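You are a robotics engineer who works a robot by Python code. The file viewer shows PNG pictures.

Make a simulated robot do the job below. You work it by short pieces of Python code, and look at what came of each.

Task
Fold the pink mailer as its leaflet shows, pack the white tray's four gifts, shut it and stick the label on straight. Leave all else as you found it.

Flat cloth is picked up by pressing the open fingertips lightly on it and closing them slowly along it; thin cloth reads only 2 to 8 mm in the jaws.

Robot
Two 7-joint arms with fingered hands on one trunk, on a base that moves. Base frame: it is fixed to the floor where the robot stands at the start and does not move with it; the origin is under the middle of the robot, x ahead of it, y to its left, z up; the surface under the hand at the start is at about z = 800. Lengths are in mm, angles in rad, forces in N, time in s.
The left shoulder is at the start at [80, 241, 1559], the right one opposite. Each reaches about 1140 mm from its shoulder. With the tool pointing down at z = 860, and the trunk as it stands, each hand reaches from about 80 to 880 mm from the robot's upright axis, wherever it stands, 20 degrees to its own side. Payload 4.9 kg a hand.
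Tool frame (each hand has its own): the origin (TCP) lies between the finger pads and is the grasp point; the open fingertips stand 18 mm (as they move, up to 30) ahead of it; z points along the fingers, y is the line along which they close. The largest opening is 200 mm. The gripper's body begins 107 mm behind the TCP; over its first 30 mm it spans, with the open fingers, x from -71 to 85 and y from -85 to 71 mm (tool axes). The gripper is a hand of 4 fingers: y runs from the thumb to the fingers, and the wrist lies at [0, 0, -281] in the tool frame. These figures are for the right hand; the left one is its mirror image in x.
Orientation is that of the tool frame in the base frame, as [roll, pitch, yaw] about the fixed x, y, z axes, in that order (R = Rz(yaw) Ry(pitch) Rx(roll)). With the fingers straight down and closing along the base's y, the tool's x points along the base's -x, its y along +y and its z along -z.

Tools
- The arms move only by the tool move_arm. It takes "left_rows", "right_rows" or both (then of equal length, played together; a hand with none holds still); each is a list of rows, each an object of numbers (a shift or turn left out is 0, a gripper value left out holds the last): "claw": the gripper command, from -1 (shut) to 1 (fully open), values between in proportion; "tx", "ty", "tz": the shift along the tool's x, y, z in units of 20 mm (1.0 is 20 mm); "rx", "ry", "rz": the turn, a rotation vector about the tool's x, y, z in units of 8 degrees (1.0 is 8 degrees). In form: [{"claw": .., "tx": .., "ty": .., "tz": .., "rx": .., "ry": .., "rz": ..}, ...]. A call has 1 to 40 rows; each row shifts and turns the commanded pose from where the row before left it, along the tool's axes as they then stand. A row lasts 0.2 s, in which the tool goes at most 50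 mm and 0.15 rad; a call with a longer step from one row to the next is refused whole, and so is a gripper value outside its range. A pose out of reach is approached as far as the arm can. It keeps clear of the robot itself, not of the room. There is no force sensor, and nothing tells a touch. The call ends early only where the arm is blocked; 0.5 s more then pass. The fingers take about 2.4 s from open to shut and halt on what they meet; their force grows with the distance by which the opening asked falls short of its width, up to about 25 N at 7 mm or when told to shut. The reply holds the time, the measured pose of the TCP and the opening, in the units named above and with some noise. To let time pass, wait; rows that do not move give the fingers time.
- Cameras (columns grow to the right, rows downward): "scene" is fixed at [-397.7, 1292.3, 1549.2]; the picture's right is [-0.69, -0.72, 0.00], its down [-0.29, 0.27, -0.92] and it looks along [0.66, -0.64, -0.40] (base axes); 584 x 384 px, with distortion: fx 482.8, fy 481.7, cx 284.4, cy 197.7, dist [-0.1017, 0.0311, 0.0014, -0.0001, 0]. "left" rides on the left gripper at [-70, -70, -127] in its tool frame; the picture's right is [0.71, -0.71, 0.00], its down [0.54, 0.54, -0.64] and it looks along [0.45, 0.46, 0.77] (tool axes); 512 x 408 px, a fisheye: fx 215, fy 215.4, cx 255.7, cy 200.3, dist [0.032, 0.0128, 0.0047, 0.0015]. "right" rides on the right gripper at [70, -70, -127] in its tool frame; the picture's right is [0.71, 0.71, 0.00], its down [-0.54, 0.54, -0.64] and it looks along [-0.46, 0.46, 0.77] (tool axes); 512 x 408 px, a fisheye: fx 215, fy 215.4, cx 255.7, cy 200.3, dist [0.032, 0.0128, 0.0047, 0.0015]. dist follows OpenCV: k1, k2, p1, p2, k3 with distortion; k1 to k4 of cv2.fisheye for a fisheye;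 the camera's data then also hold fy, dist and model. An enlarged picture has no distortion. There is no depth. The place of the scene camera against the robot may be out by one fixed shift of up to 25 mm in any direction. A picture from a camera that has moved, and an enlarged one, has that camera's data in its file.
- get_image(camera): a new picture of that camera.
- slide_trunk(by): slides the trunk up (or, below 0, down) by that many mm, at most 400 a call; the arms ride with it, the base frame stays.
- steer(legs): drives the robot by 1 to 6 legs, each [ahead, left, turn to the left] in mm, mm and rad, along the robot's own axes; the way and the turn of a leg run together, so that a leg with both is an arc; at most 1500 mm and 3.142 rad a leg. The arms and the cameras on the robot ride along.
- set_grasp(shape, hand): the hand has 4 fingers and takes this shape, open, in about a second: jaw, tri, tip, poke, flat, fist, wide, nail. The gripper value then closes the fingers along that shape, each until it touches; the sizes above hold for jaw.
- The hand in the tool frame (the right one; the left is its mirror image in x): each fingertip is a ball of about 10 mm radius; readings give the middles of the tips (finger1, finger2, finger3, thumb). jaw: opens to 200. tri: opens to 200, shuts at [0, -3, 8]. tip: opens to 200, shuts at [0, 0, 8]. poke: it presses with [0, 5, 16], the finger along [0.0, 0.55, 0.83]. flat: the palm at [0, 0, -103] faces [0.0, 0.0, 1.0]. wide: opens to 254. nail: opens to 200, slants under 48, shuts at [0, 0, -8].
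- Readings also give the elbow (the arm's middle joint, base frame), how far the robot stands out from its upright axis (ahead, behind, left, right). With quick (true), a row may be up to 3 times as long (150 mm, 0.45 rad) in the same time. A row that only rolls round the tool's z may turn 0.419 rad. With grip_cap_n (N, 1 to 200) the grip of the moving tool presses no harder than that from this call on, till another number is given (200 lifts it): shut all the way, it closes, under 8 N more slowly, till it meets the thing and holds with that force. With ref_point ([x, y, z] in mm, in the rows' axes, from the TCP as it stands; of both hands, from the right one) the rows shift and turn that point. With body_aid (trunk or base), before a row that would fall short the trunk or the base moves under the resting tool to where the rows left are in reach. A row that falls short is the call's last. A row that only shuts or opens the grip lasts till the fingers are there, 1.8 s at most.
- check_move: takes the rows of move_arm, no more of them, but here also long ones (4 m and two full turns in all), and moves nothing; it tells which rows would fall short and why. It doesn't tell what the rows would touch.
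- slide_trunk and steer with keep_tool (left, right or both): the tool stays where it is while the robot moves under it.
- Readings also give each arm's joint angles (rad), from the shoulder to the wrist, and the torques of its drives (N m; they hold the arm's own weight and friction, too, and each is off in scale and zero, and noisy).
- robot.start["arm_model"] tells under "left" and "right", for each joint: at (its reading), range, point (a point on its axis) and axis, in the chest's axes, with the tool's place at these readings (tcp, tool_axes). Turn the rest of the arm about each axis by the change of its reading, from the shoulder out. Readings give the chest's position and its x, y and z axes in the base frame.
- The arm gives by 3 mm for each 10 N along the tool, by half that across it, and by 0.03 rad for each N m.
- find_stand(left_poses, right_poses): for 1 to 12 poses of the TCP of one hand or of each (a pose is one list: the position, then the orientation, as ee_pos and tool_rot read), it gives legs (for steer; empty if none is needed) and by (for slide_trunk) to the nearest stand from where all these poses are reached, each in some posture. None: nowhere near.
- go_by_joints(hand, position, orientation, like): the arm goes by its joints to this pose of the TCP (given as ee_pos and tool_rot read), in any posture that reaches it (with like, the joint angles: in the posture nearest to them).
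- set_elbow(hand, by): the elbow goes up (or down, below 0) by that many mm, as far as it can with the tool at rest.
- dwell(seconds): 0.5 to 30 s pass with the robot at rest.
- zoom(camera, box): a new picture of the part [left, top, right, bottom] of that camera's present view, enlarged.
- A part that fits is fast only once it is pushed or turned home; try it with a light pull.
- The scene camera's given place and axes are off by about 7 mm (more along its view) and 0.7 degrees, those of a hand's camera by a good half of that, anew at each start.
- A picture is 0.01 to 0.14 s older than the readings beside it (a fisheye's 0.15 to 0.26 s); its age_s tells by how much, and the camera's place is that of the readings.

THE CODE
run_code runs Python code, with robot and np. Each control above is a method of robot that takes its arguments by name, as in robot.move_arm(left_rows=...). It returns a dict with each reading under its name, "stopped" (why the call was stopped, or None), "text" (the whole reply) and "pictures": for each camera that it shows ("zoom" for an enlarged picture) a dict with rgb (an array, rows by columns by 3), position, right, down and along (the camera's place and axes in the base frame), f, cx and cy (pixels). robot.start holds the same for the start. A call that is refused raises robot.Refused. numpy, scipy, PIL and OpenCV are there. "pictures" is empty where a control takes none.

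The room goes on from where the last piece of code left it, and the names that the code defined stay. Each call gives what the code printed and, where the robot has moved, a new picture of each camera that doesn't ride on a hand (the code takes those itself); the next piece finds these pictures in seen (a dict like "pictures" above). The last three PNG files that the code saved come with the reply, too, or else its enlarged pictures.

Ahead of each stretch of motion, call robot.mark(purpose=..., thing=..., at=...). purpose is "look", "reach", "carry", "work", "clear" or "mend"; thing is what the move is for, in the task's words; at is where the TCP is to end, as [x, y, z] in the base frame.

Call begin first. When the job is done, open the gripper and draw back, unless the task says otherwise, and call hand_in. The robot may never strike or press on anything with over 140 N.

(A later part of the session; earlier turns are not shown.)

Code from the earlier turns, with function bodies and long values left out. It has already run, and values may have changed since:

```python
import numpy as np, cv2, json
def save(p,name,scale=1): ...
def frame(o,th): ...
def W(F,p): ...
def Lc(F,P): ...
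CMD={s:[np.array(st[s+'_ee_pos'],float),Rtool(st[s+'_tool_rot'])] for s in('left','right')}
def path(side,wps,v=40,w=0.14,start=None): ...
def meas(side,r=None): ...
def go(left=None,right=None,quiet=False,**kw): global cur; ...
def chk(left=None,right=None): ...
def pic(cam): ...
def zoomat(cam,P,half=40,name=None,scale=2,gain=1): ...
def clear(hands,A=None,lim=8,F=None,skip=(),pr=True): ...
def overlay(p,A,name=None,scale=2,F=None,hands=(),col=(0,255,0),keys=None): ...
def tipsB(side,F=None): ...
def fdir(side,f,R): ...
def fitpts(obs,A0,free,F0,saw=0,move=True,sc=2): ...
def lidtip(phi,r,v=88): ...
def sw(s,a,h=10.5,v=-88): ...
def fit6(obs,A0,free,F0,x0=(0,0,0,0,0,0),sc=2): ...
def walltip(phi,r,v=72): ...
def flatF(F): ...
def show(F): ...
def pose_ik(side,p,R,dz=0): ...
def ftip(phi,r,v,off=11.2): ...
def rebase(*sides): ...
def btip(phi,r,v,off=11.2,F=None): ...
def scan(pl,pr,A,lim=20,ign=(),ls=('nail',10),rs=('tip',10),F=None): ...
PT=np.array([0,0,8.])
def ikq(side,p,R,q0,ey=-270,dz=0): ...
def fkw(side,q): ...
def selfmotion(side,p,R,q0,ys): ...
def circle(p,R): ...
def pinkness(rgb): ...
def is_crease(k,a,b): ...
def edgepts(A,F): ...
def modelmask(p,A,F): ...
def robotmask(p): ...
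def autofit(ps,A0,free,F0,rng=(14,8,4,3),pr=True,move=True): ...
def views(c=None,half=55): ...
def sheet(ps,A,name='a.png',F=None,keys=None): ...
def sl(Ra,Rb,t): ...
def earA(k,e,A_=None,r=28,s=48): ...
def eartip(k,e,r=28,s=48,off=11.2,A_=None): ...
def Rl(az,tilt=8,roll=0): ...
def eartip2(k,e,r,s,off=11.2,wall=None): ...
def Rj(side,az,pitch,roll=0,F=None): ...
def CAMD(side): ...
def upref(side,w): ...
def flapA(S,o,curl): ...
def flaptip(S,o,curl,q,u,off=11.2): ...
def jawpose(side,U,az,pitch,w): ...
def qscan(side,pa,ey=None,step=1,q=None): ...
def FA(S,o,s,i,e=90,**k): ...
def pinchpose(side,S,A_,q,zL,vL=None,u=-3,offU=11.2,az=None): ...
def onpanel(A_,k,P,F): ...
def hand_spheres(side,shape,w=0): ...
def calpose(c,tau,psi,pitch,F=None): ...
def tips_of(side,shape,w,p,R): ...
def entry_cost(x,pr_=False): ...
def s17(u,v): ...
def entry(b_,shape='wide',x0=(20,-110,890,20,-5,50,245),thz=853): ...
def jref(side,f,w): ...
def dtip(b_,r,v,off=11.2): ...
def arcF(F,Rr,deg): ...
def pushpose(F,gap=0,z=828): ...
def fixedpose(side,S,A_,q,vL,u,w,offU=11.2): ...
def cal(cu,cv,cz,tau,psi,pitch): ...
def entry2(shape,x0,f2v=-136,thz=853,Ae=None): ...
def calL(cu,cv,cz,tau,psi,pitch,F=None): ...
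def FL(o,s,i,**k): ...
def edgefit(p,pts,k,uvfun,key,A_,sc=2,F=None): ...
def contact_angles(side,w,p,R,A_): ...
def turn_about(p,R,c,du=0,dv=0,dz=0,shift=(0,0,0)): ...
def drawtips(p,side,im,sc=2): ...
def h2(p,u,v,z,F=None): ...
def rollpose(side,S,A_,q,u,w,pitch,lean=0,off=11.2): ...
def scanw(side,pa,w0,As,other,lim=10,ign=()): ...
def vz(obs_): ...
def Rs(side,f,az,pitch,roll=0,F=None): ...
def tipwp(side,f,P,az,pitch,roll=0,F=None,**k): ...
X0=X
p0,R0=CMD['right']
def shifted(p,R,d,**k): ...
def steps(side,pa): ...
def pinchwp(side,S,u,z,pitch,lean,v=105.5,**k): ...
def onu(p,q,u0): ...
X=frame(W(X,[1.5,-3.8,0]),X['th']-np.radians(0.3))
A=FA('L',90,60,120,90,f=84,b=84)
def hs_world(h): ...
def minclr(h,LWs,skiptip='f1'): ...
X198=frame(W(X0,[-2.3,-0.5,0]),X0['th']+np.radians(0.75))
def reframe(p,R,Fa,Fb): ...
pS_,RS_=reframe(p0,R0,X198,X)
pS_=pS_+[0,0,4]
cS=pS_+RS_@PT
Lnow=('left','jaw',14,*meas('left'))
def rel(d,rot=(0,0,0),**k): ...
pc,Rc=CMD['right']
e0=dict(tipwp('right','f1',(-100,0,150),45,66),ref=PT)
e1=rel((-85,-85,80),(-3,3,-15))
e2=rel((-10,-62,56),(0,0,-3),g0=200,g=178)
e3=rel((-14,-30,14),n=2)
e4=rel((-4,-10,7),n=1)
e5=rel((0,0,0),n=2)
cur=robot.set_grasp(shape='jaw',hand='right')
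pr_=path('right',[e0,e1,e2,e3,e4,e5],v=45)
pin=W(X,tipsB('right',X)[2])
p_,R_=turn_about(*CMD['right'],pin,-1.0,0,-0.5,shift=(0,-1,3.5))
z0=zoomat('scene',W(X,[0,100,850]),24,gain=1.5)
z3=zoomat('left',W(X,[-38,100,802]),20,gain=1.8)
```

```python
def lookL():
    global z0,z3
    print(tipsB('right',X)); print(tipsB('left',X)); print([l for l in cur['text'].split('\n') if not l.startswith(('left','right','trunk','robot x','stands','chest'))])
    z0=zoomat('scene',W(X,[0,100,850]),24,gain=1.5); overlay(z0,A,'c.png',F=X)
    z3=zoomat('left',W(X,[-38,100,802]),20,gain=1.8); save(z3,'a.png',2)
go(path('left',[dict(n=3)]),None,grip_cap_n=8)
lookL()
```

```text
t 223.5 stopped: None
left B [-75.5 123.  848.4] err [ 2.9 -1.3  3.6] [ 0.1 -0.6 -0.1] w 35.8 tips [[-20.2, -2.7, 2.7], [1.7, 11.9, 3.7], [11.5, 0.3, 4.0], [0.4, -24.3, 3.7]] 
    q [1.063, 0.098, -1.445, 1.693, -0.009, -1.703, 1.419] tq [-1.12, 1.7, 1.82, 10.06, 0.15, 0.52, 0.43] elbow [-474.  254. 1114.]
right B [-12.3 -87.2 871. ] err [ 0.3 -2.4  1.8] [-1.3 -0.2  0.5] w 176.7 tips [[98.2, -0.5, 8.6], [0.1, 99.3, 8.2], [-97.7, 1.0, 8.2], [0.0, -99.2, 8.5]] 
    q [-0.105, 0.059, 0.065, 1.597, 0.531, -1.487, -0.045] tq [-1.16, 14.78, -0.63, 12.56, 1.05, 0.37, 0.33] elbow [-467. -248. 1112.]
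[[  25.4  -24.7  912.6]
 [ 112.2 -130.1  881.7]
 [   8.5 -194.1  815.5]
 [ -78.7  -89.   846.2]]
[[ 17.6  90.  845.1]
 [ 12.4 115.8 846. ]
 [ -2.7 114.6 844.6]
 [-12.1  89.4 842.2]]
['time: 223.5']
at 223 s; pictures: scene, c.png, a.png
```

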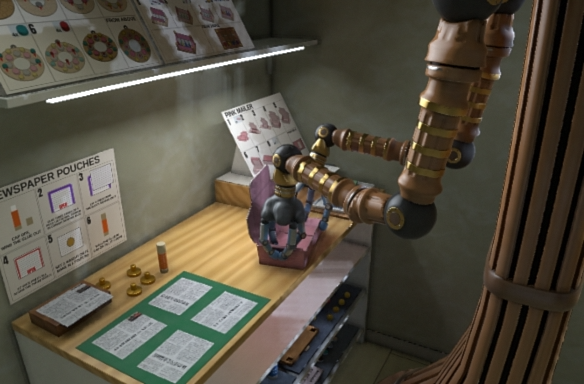

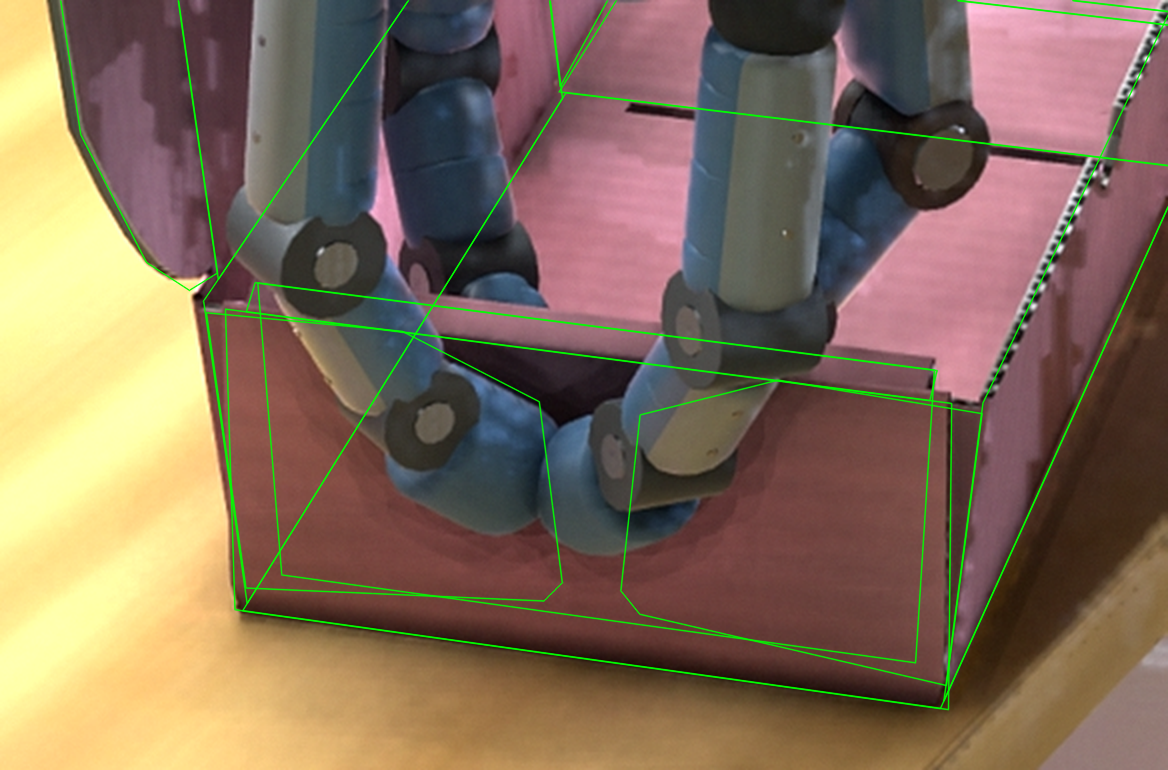

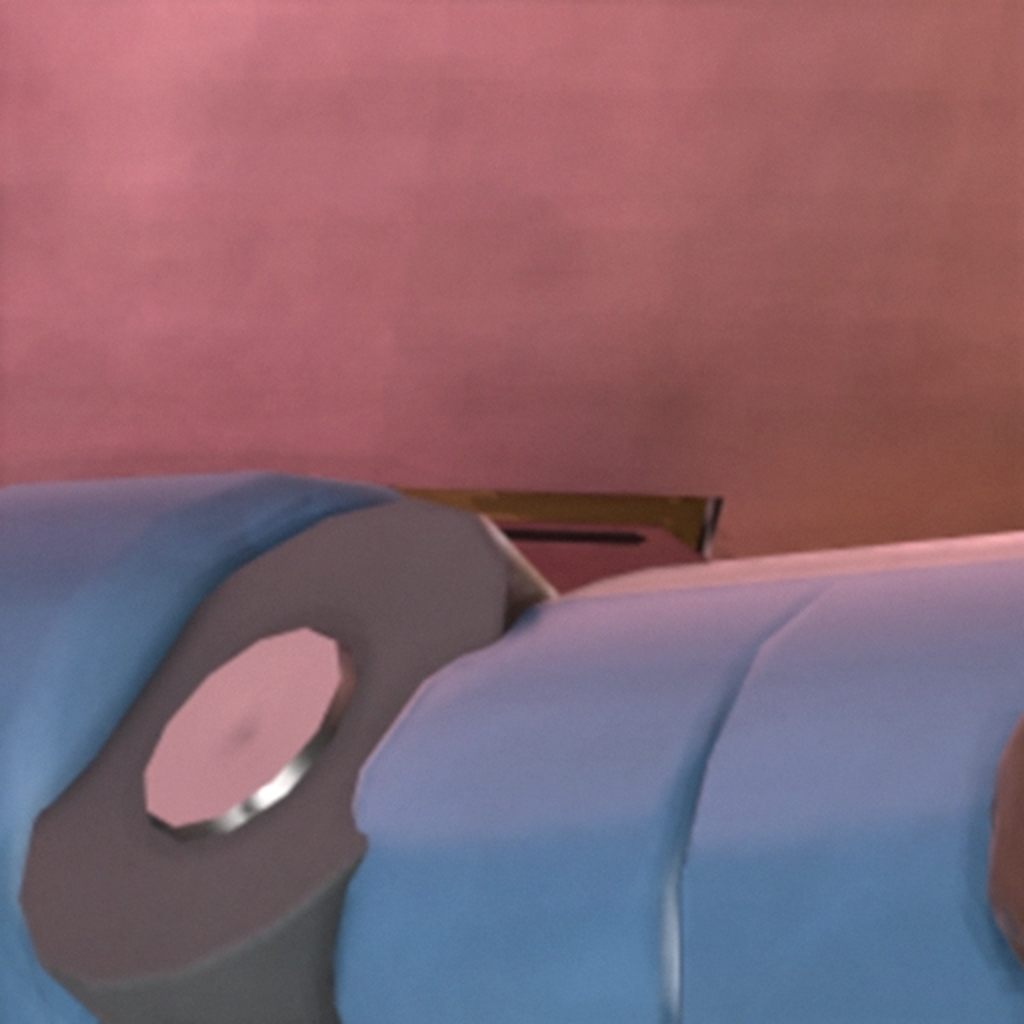

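```python
z2=zoomat('right',W(X,[0,-40,830]),128,gain=1.2); overlay(z2,A,'a.png',F=X)
z4=zoomat('right',W(X,[-70,-90,850]),40,gain=1.6); save(z4,'b.png',2)
z0=zoomat('scene',W(X,[0,-60,880]),45,gain=1.3); overlay(z0,A,'c.png',F=X)
```

```text
at 223 s; pictures: a.png, b.png, c.png
```

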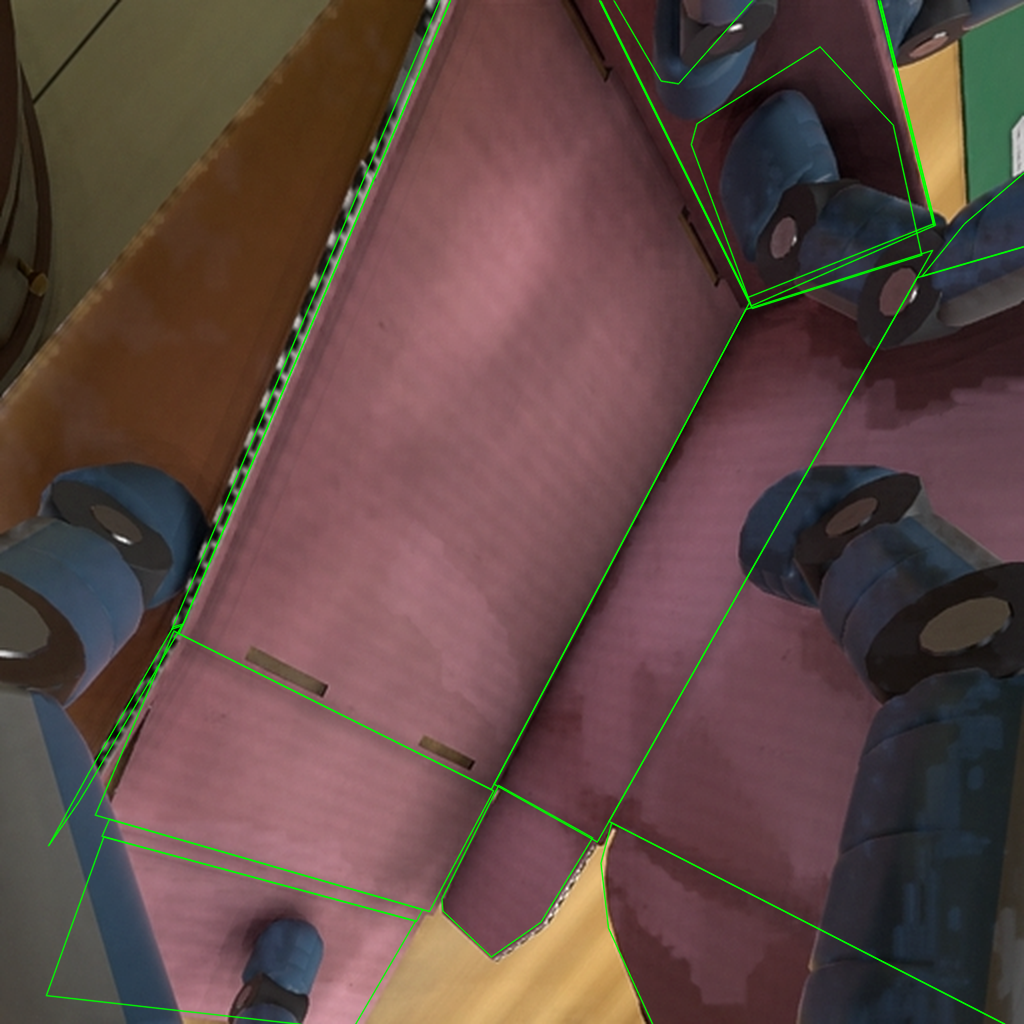

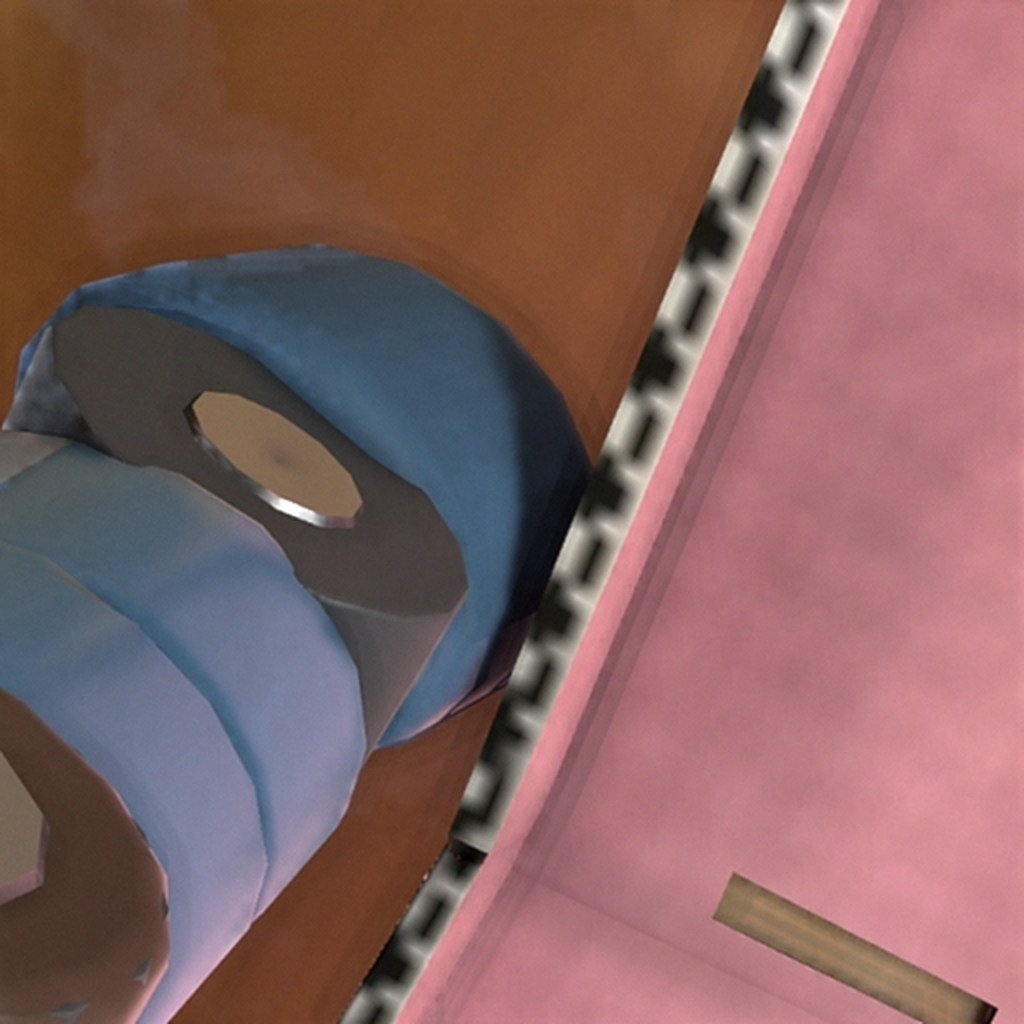

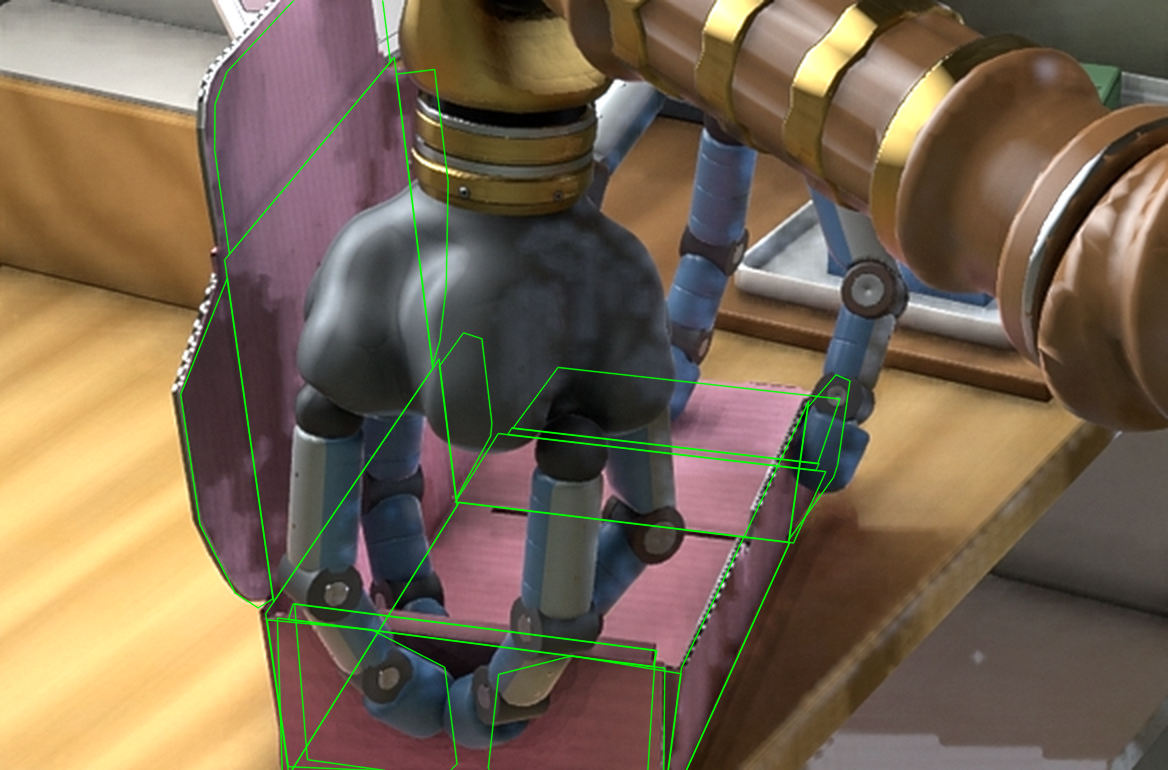

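```python
pin=W(X,tipsB('right',X)[2])
p_,R_=turn_about(*CMD['right'],pin,-3,0,-4,shift=(0,0,-1.5))
go(None,path('right',[dict(p=p_,R=R_,n=3)]),quiet=True)
go(path('left',[dict(n=3)]),None,grip_cap_n=5.5)
lookL()
z2=zoomat('right',W(X,[35,101,803]),12,gain=2.2); save(z2,'b.png',2)
```

```text
t 225.7 stopped: None
left B [-76.5 122.6 848.2] err [ 1.8 -1.8  3.4] [ 0.1 -0.6 -0.1] w 33.6 tips [[-21.4, -1.7, 5.5], [0.2, 14.3, 4.6], [12.8, 0.8, 5.1], [-0.3, -23.9, 4.6]] 
    q [1.065, 0.096, -1.445, 1.689, -0.01, -1.7, 1.417] tq [-1.44, 2.0, 2.34, 11.56, -0.08, -0.07, 0.38] elbow [-474.  250. 1114.]
right B [ -7.4 -85.5 867.1] err [ 0.  -4.1  3.8] [-1.   0.1  1.1] w 176.1 tips [[98.2, -0.5, 8.6], [-0.6, 98.5, 8.0], [-96.2, -0.2, 8.9], [0.8, -97.9, 8.2]] 
    q [-0.124, 0.049, 0.047, 1.614, 0.469, -1.443, 0.033] tq [-0.93, 13.12, -0.21, 9.92, 0.53, 0.7, 0.57] elbow [-471. -247. 1113.]
[[  35.9  -23.3  904.5]
 [ 115.3 -135.4  878.3]
 [   8.1 -193.7  815.2]
 [ -70.7  -84.   842. ]]
[[ 18.2  89.9 842.2]
 [ 14.1 116.3 845.1]
 [ -4.3 115.8 843.4]
 [-12.4  89.1 841.1]]
['time: 225.7']
at 226 s; pictures: scene, c.png, a.png, b.png
```

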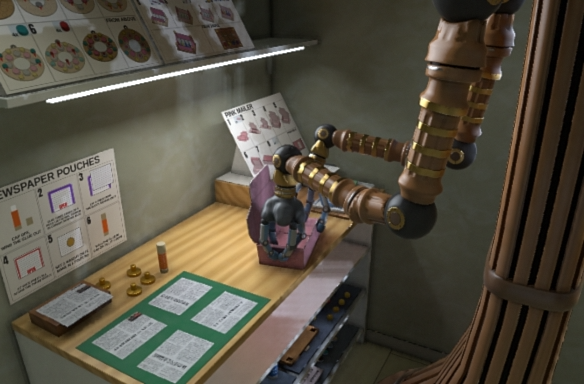

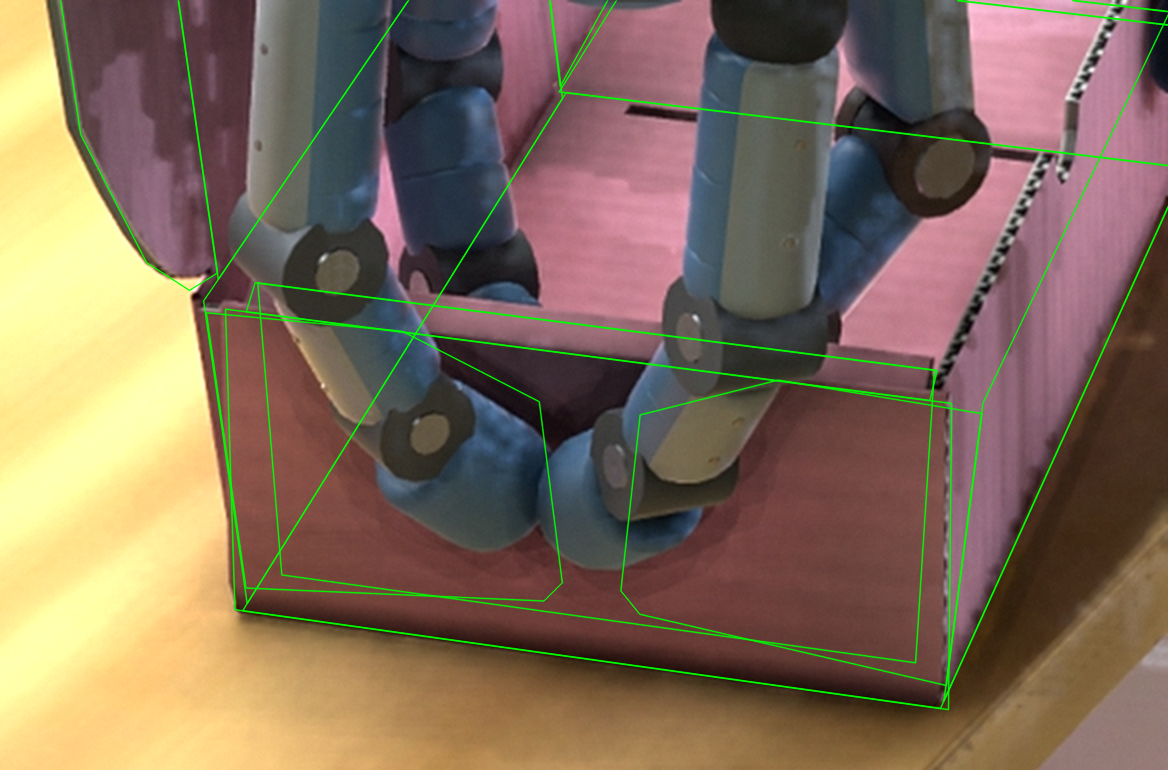

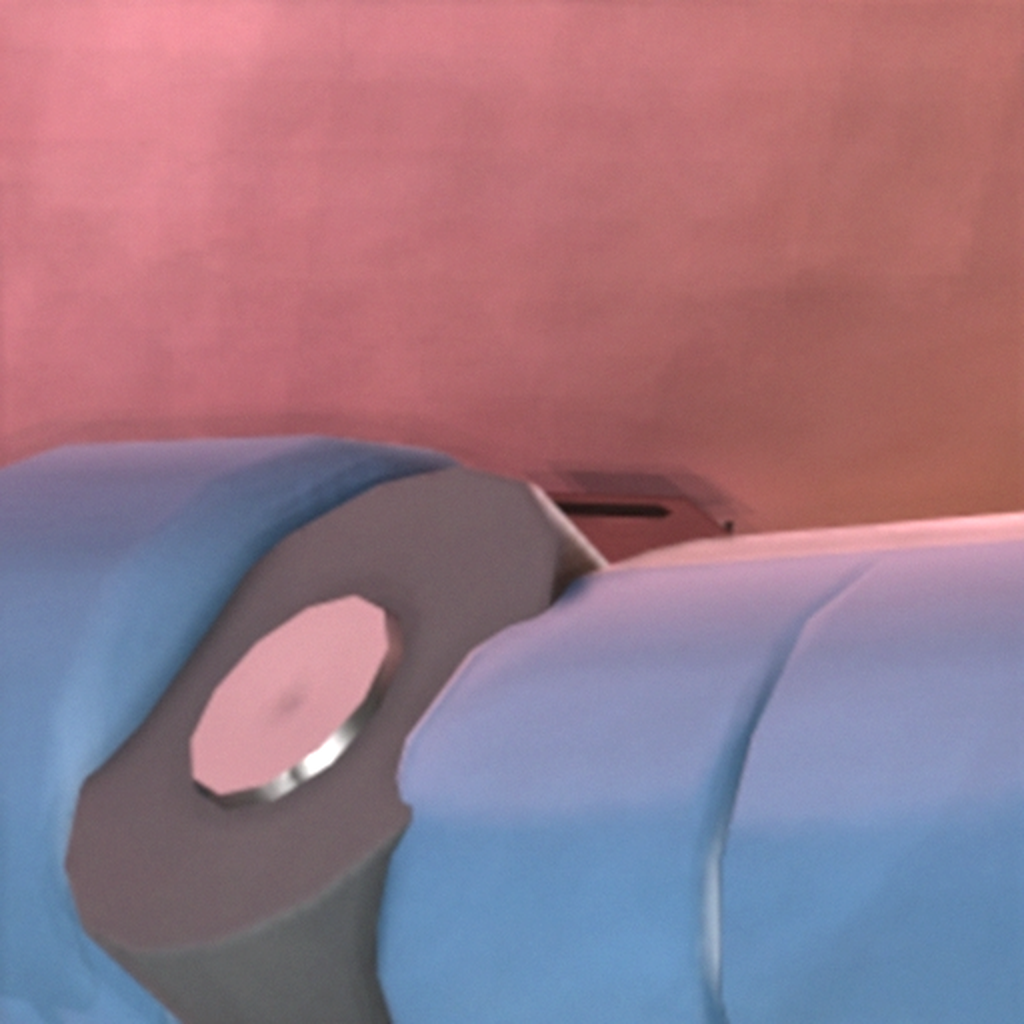

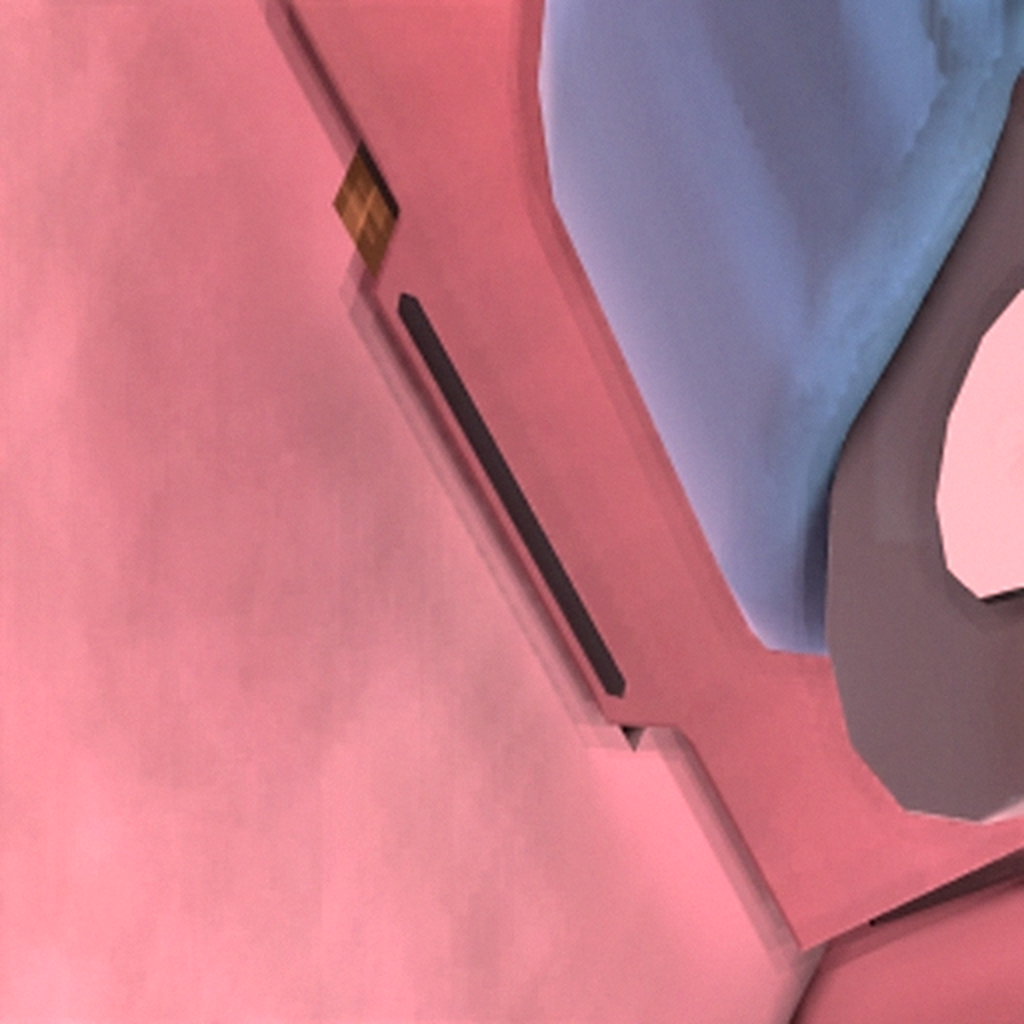

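```python
z2=zoomat('right',W(X,[0,-40,830]),128,gain=1.2); overlay(z2,A,'a.png',F=X)
z4=zoomat('right',W(X,[70,-140,900]),100,gain=1.3); overlay(z4,A,'b.png',F=X,hands=[('right','jaw',177,*meas('right'))])
Xs=X; X=frame(W(Xs,[1.2,0,0]),Xs['th']+np.radians(0.7))
pm,Rm=meas('right'); pin=W(X,tipsB('right',X)[2]); print(tipsB('right',X))
print(contact_angles('right',177,pm,Rm,A))
for du,dv,dz in [(-2,0,0),(0,-3,0),(-2,-2,0),(-2,-3,0),(-1,-3,1),(-3,-2,0),(-2,-2,1)]:
    p_,R_=turn_about(pm,Rm,pin,du,dv,dz); print((du,dv,dz),contact_angles('right',177,p_,R_,A))
    o=clear([('left','jaw',14,*meas('left')),('right','jaw',177,p_,R_)],A,lim=20,pr=False); print('    ',[x for x in o if not x[1].startswith(('l:','r:th','r:f2','r:f3.tip'))])
```

```text
[[  34.4  -23.7  904.5]
 [ 112.5 -136.8  878.3]
 [   4.5 -193.8  815.2]
 [ -72.9  -83.2  842. ]]
{'f': (97.0, 'f', 'th.tip', [-74.0, -84.0, 842.0]), 'b': (91.0, 'dR', 'f2.prox', [71.0, -165.0, 948.0])}
(-2, 0, 0) {'f': (98.0, 'f', 'th.tip', [-74.0, -83.0, 838.0]), 'b': (99.0, 'dR', 'f2.prox', [51.0, -164.0, 960.0])}
     [(14.7, 'cam', 'f1.prox')]
(0, -3, 0) {'f': (96.0, 'f', 'th.tip', [-75.0, -84.0, 838.0]), 'b': (93.5, 'dR', 'f2.prox', [64.0, -165.0, 951.0])}
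     [(14.0, 'cam', 'f1.mid')]
(-2, -2, 0) {'f': (97.0, 'f', 'th.tip', [-74.0, -83.0, 835.0]), 'b': (101.0, 'dR', 'f2.prox', [46.0, -164.0, 962.0])}
     [(12.6, 'cam', 'f1.prox')]
(-2, -3, 0) {'f': (96.5, 'f', 'th.tip', [-75.0, -83.0, 834.0]), 'b': (102.0, 'dR', 'f2.prox', [44.0, -164.0, 963.0])}
     [(11.7, 'cam', 'f1.prox')]
(-1, -3, 1) {'f': (93.0, 'f', 'th.tip', [-77.0, -85.0, 836.0]), 'b': (100.5, 'dR', 'f2.prox', [43.0, -165.0, 963.0])}
     [(12.1, 'cam', 'f1.prox')]
(-3, -2, 0) {'f': (97.5, 'f', 'th.tip', [-74.0, -83.0, 833.0]), 'b': (102.0, 'dR', 'f2.prox', [46.0, -161.0, 961.0])}
     [(11.8, 'cam', 'f1.prox')]
(-2, -2, 1) {'f': (94.0, 'f', 'th.tip', [-76.0, -84.0, 835.0]), 'b': (101.5, 'dR', 'f2.prox', [46.0, -163.0, 962.0])}
     [(11.6, 'cam', 'f1.prox')]
at 226 s; pictures: a.png, b.png
```

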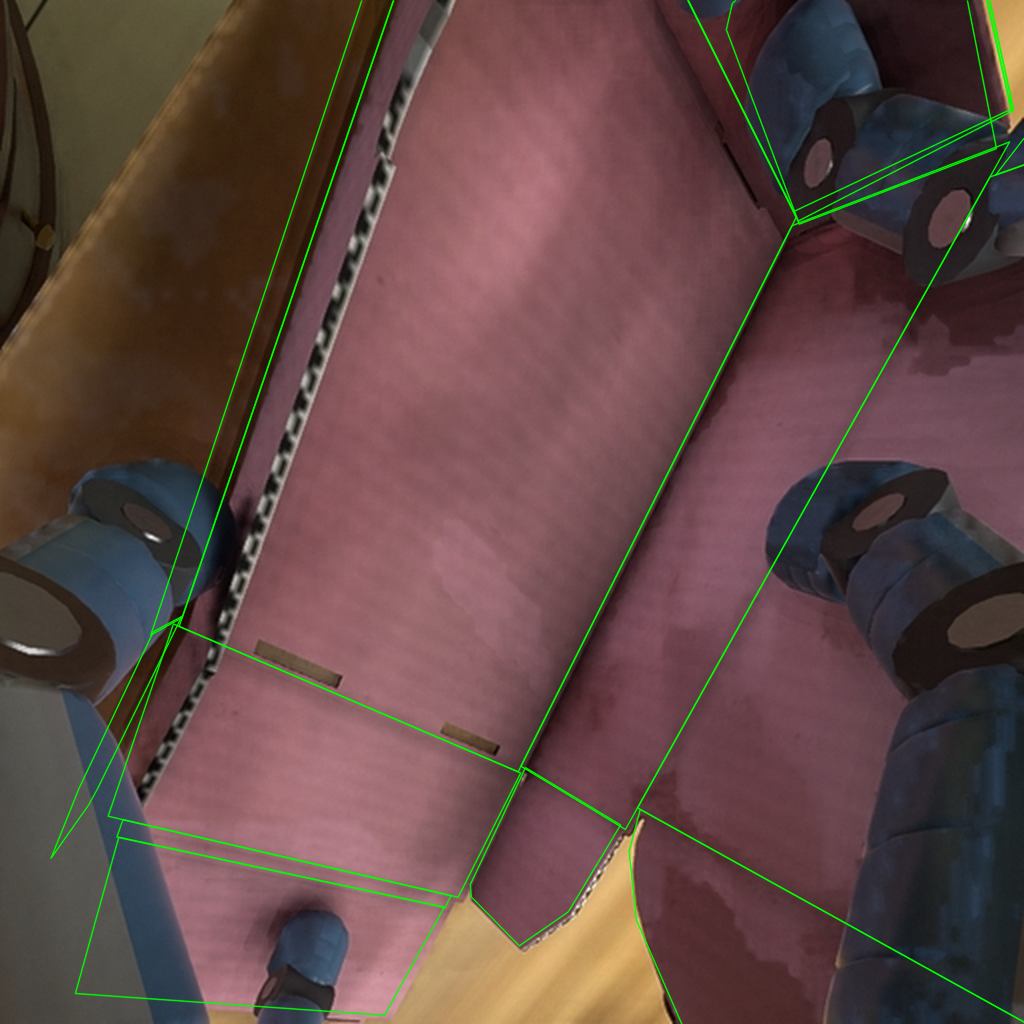

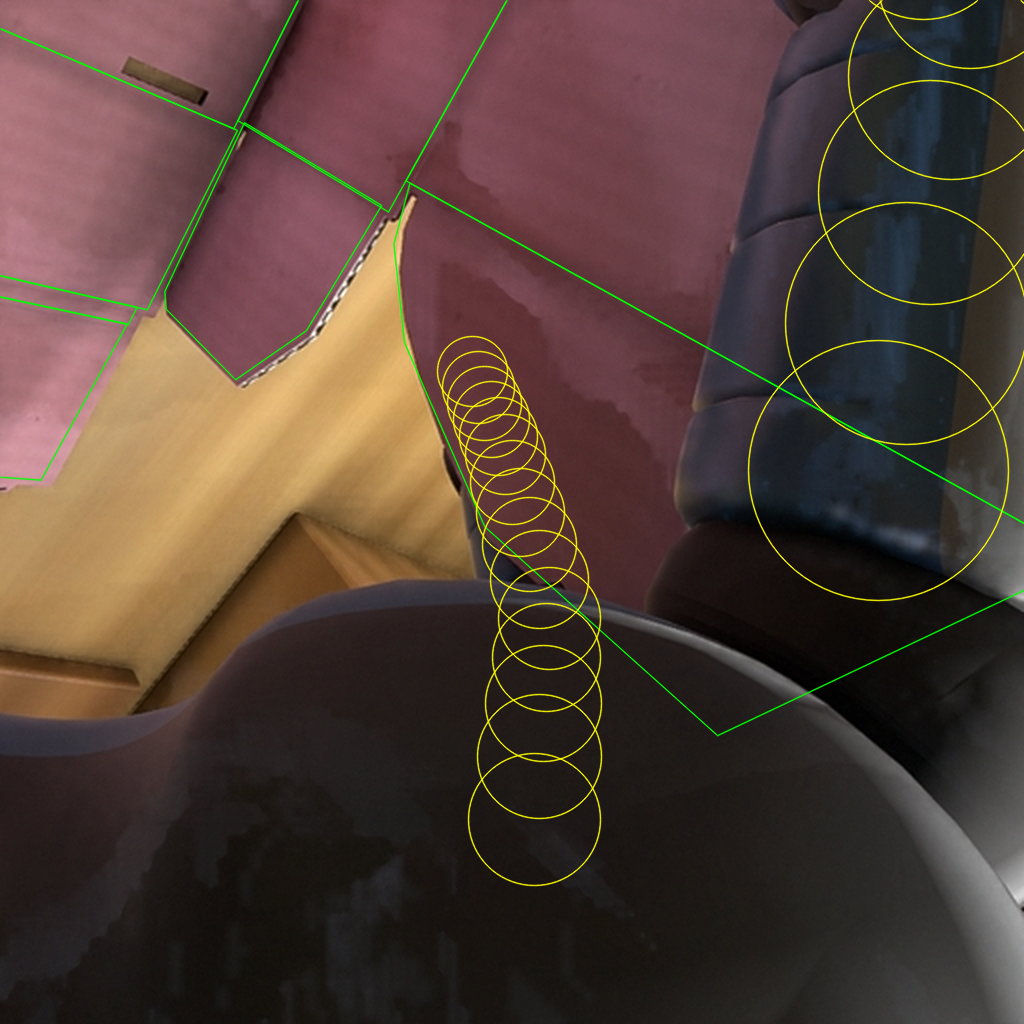

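```python
p_,R_=turn_about(*CMD['right'],pin,-1,-2,0.6)
robot.mark(purpose='work',thing='mailer back wall',at=p_.tolist())
go(None,path('right',[dict(p=p_,R=R_,n=3)]))
X=Xs
lookL()
z2=zoomat('right',W(X,[35,101,803]),12,gain=2.2); save(z2,'b.png',2)
```

```text
t 226.7 stopped: None
left B [-76.6 122.7 848.2] err [ 1.8 -1.6  3.4] [ 0.1 -0.6 -0.1] w 32.5 tips [[-22.3, -1.6, 5.9], [0.2, 14.3, 4.6], [12.8, 0.8, 5.1], [-0.3, -23.9, 4.6]] 
    q [1.066, 0.096, -1.445, 1.689, -0.01, -1.7, 1.417] tq [-2.34, 2.46, 2.6, 11.01, 0.22, 0.06, 0.37] elbow [-474.  250. 1114.]
right B [ -9.9 -84.4 866.7] err [ 0.2 -3.2  4.5] [-0.5  0.5  0.4] w 176.2 tips [[98.2, -0.5, 8.6], [-1.4, 98.6, 7.6], [-96.6, -0.2, 7.3], [0.8, -97.9, 8.2]] 
    q [-0.126, 0.026, 0.045, 1.635, 0.471, -1.41, 0.023] tq [-1.82, 10.45, -1.01, 9.79, 0.23, 0.3, 0.19] elbow [-482. -246. 1114.]
[[  32.7  -21.3  904. ]
 [ 112.6 -134.5  881. ]
 [   6.8 -193.3  816.3]
 [ -72.1  -82.4  838.6]]
[[ 18.9  89.5 841.8]
 [ 14.  116.5 845.1]
 [ -4.4 115.9 843.4]
 [-12.5  89.2 841.1]]
['time: 226.7']
at 227 s; pictures: scene, c.png, a.png, b.png
```

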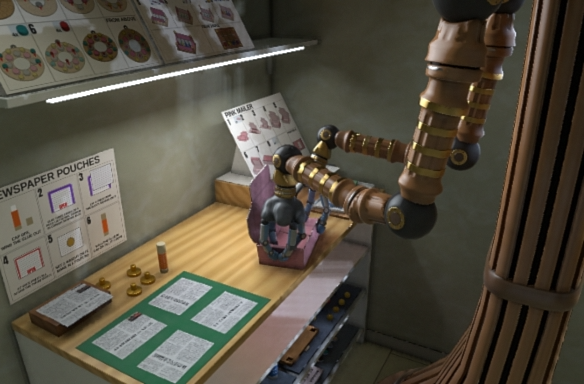

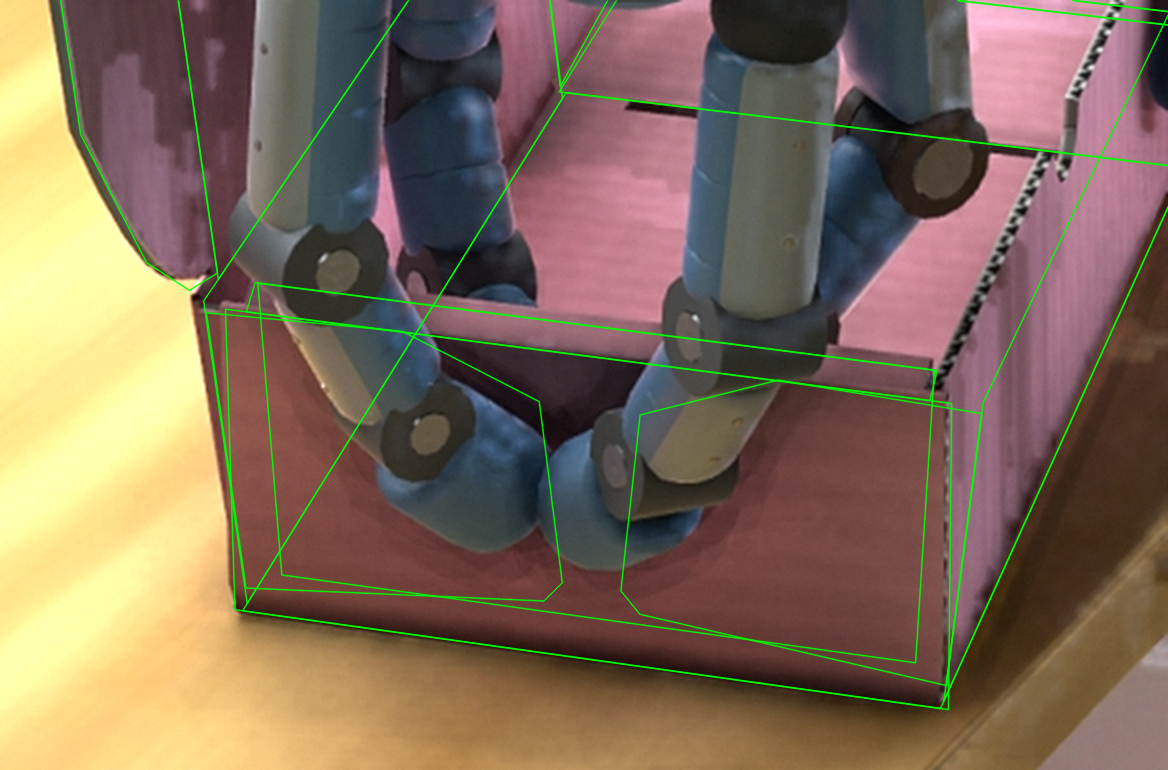

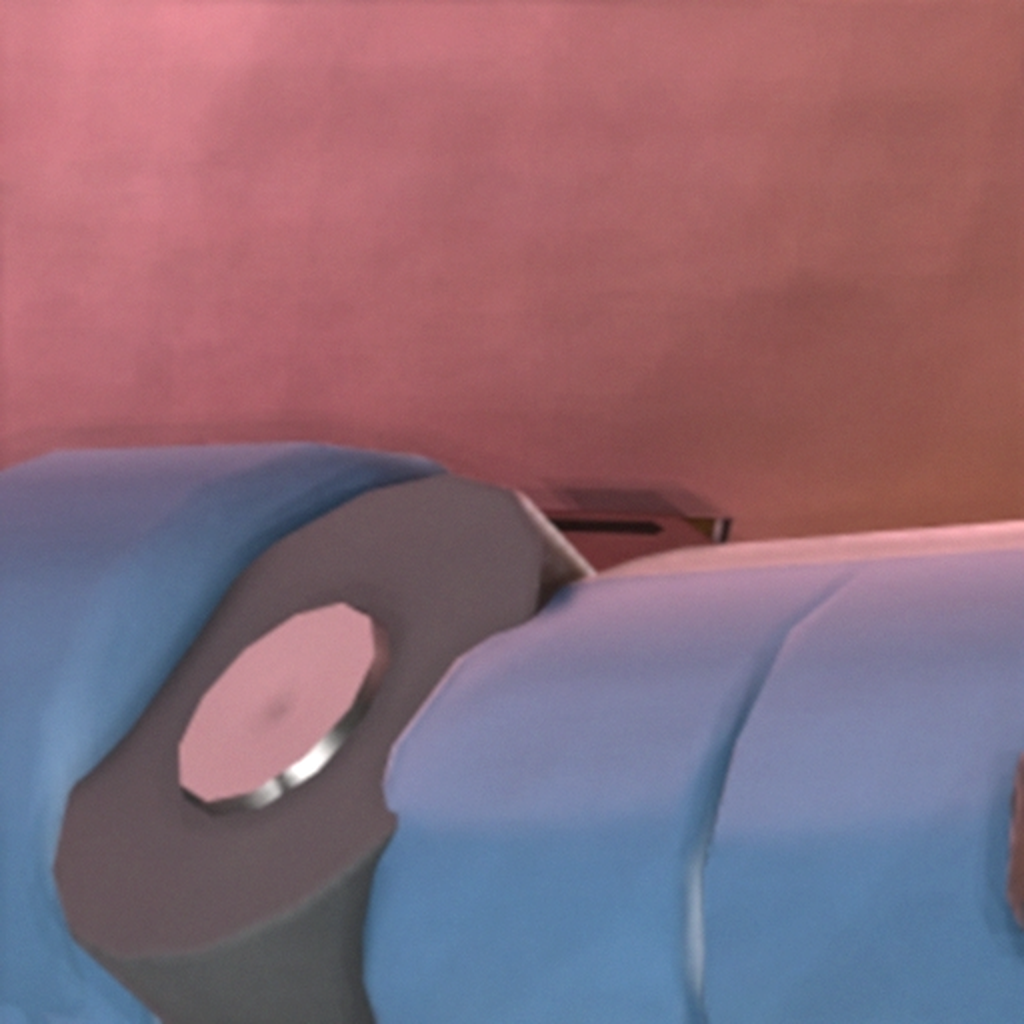

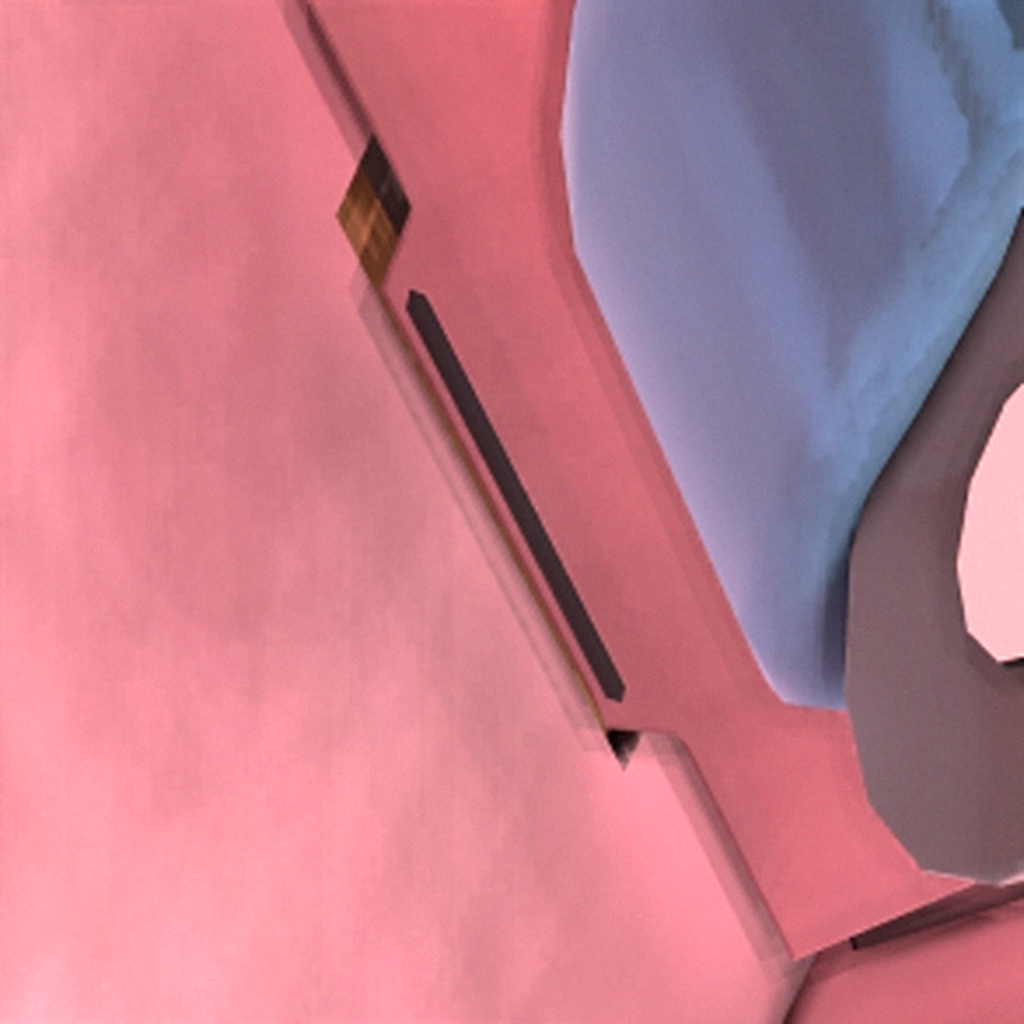

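```python
z0=zoomat('scene',W(X,[80,-120,940]),30,gain=1.5); overlay(z0,A,'c.png',F=X)
z2=zoomat('right',W(X,[70,-130,900]),128,gain=1.3); overlay(z2,A,'b.png',F=X)
p=pic('right'); overlay(p,A,'a.png',F=X)
```

```text
at 227 s; pictures: c.png, b.png, a.png
```

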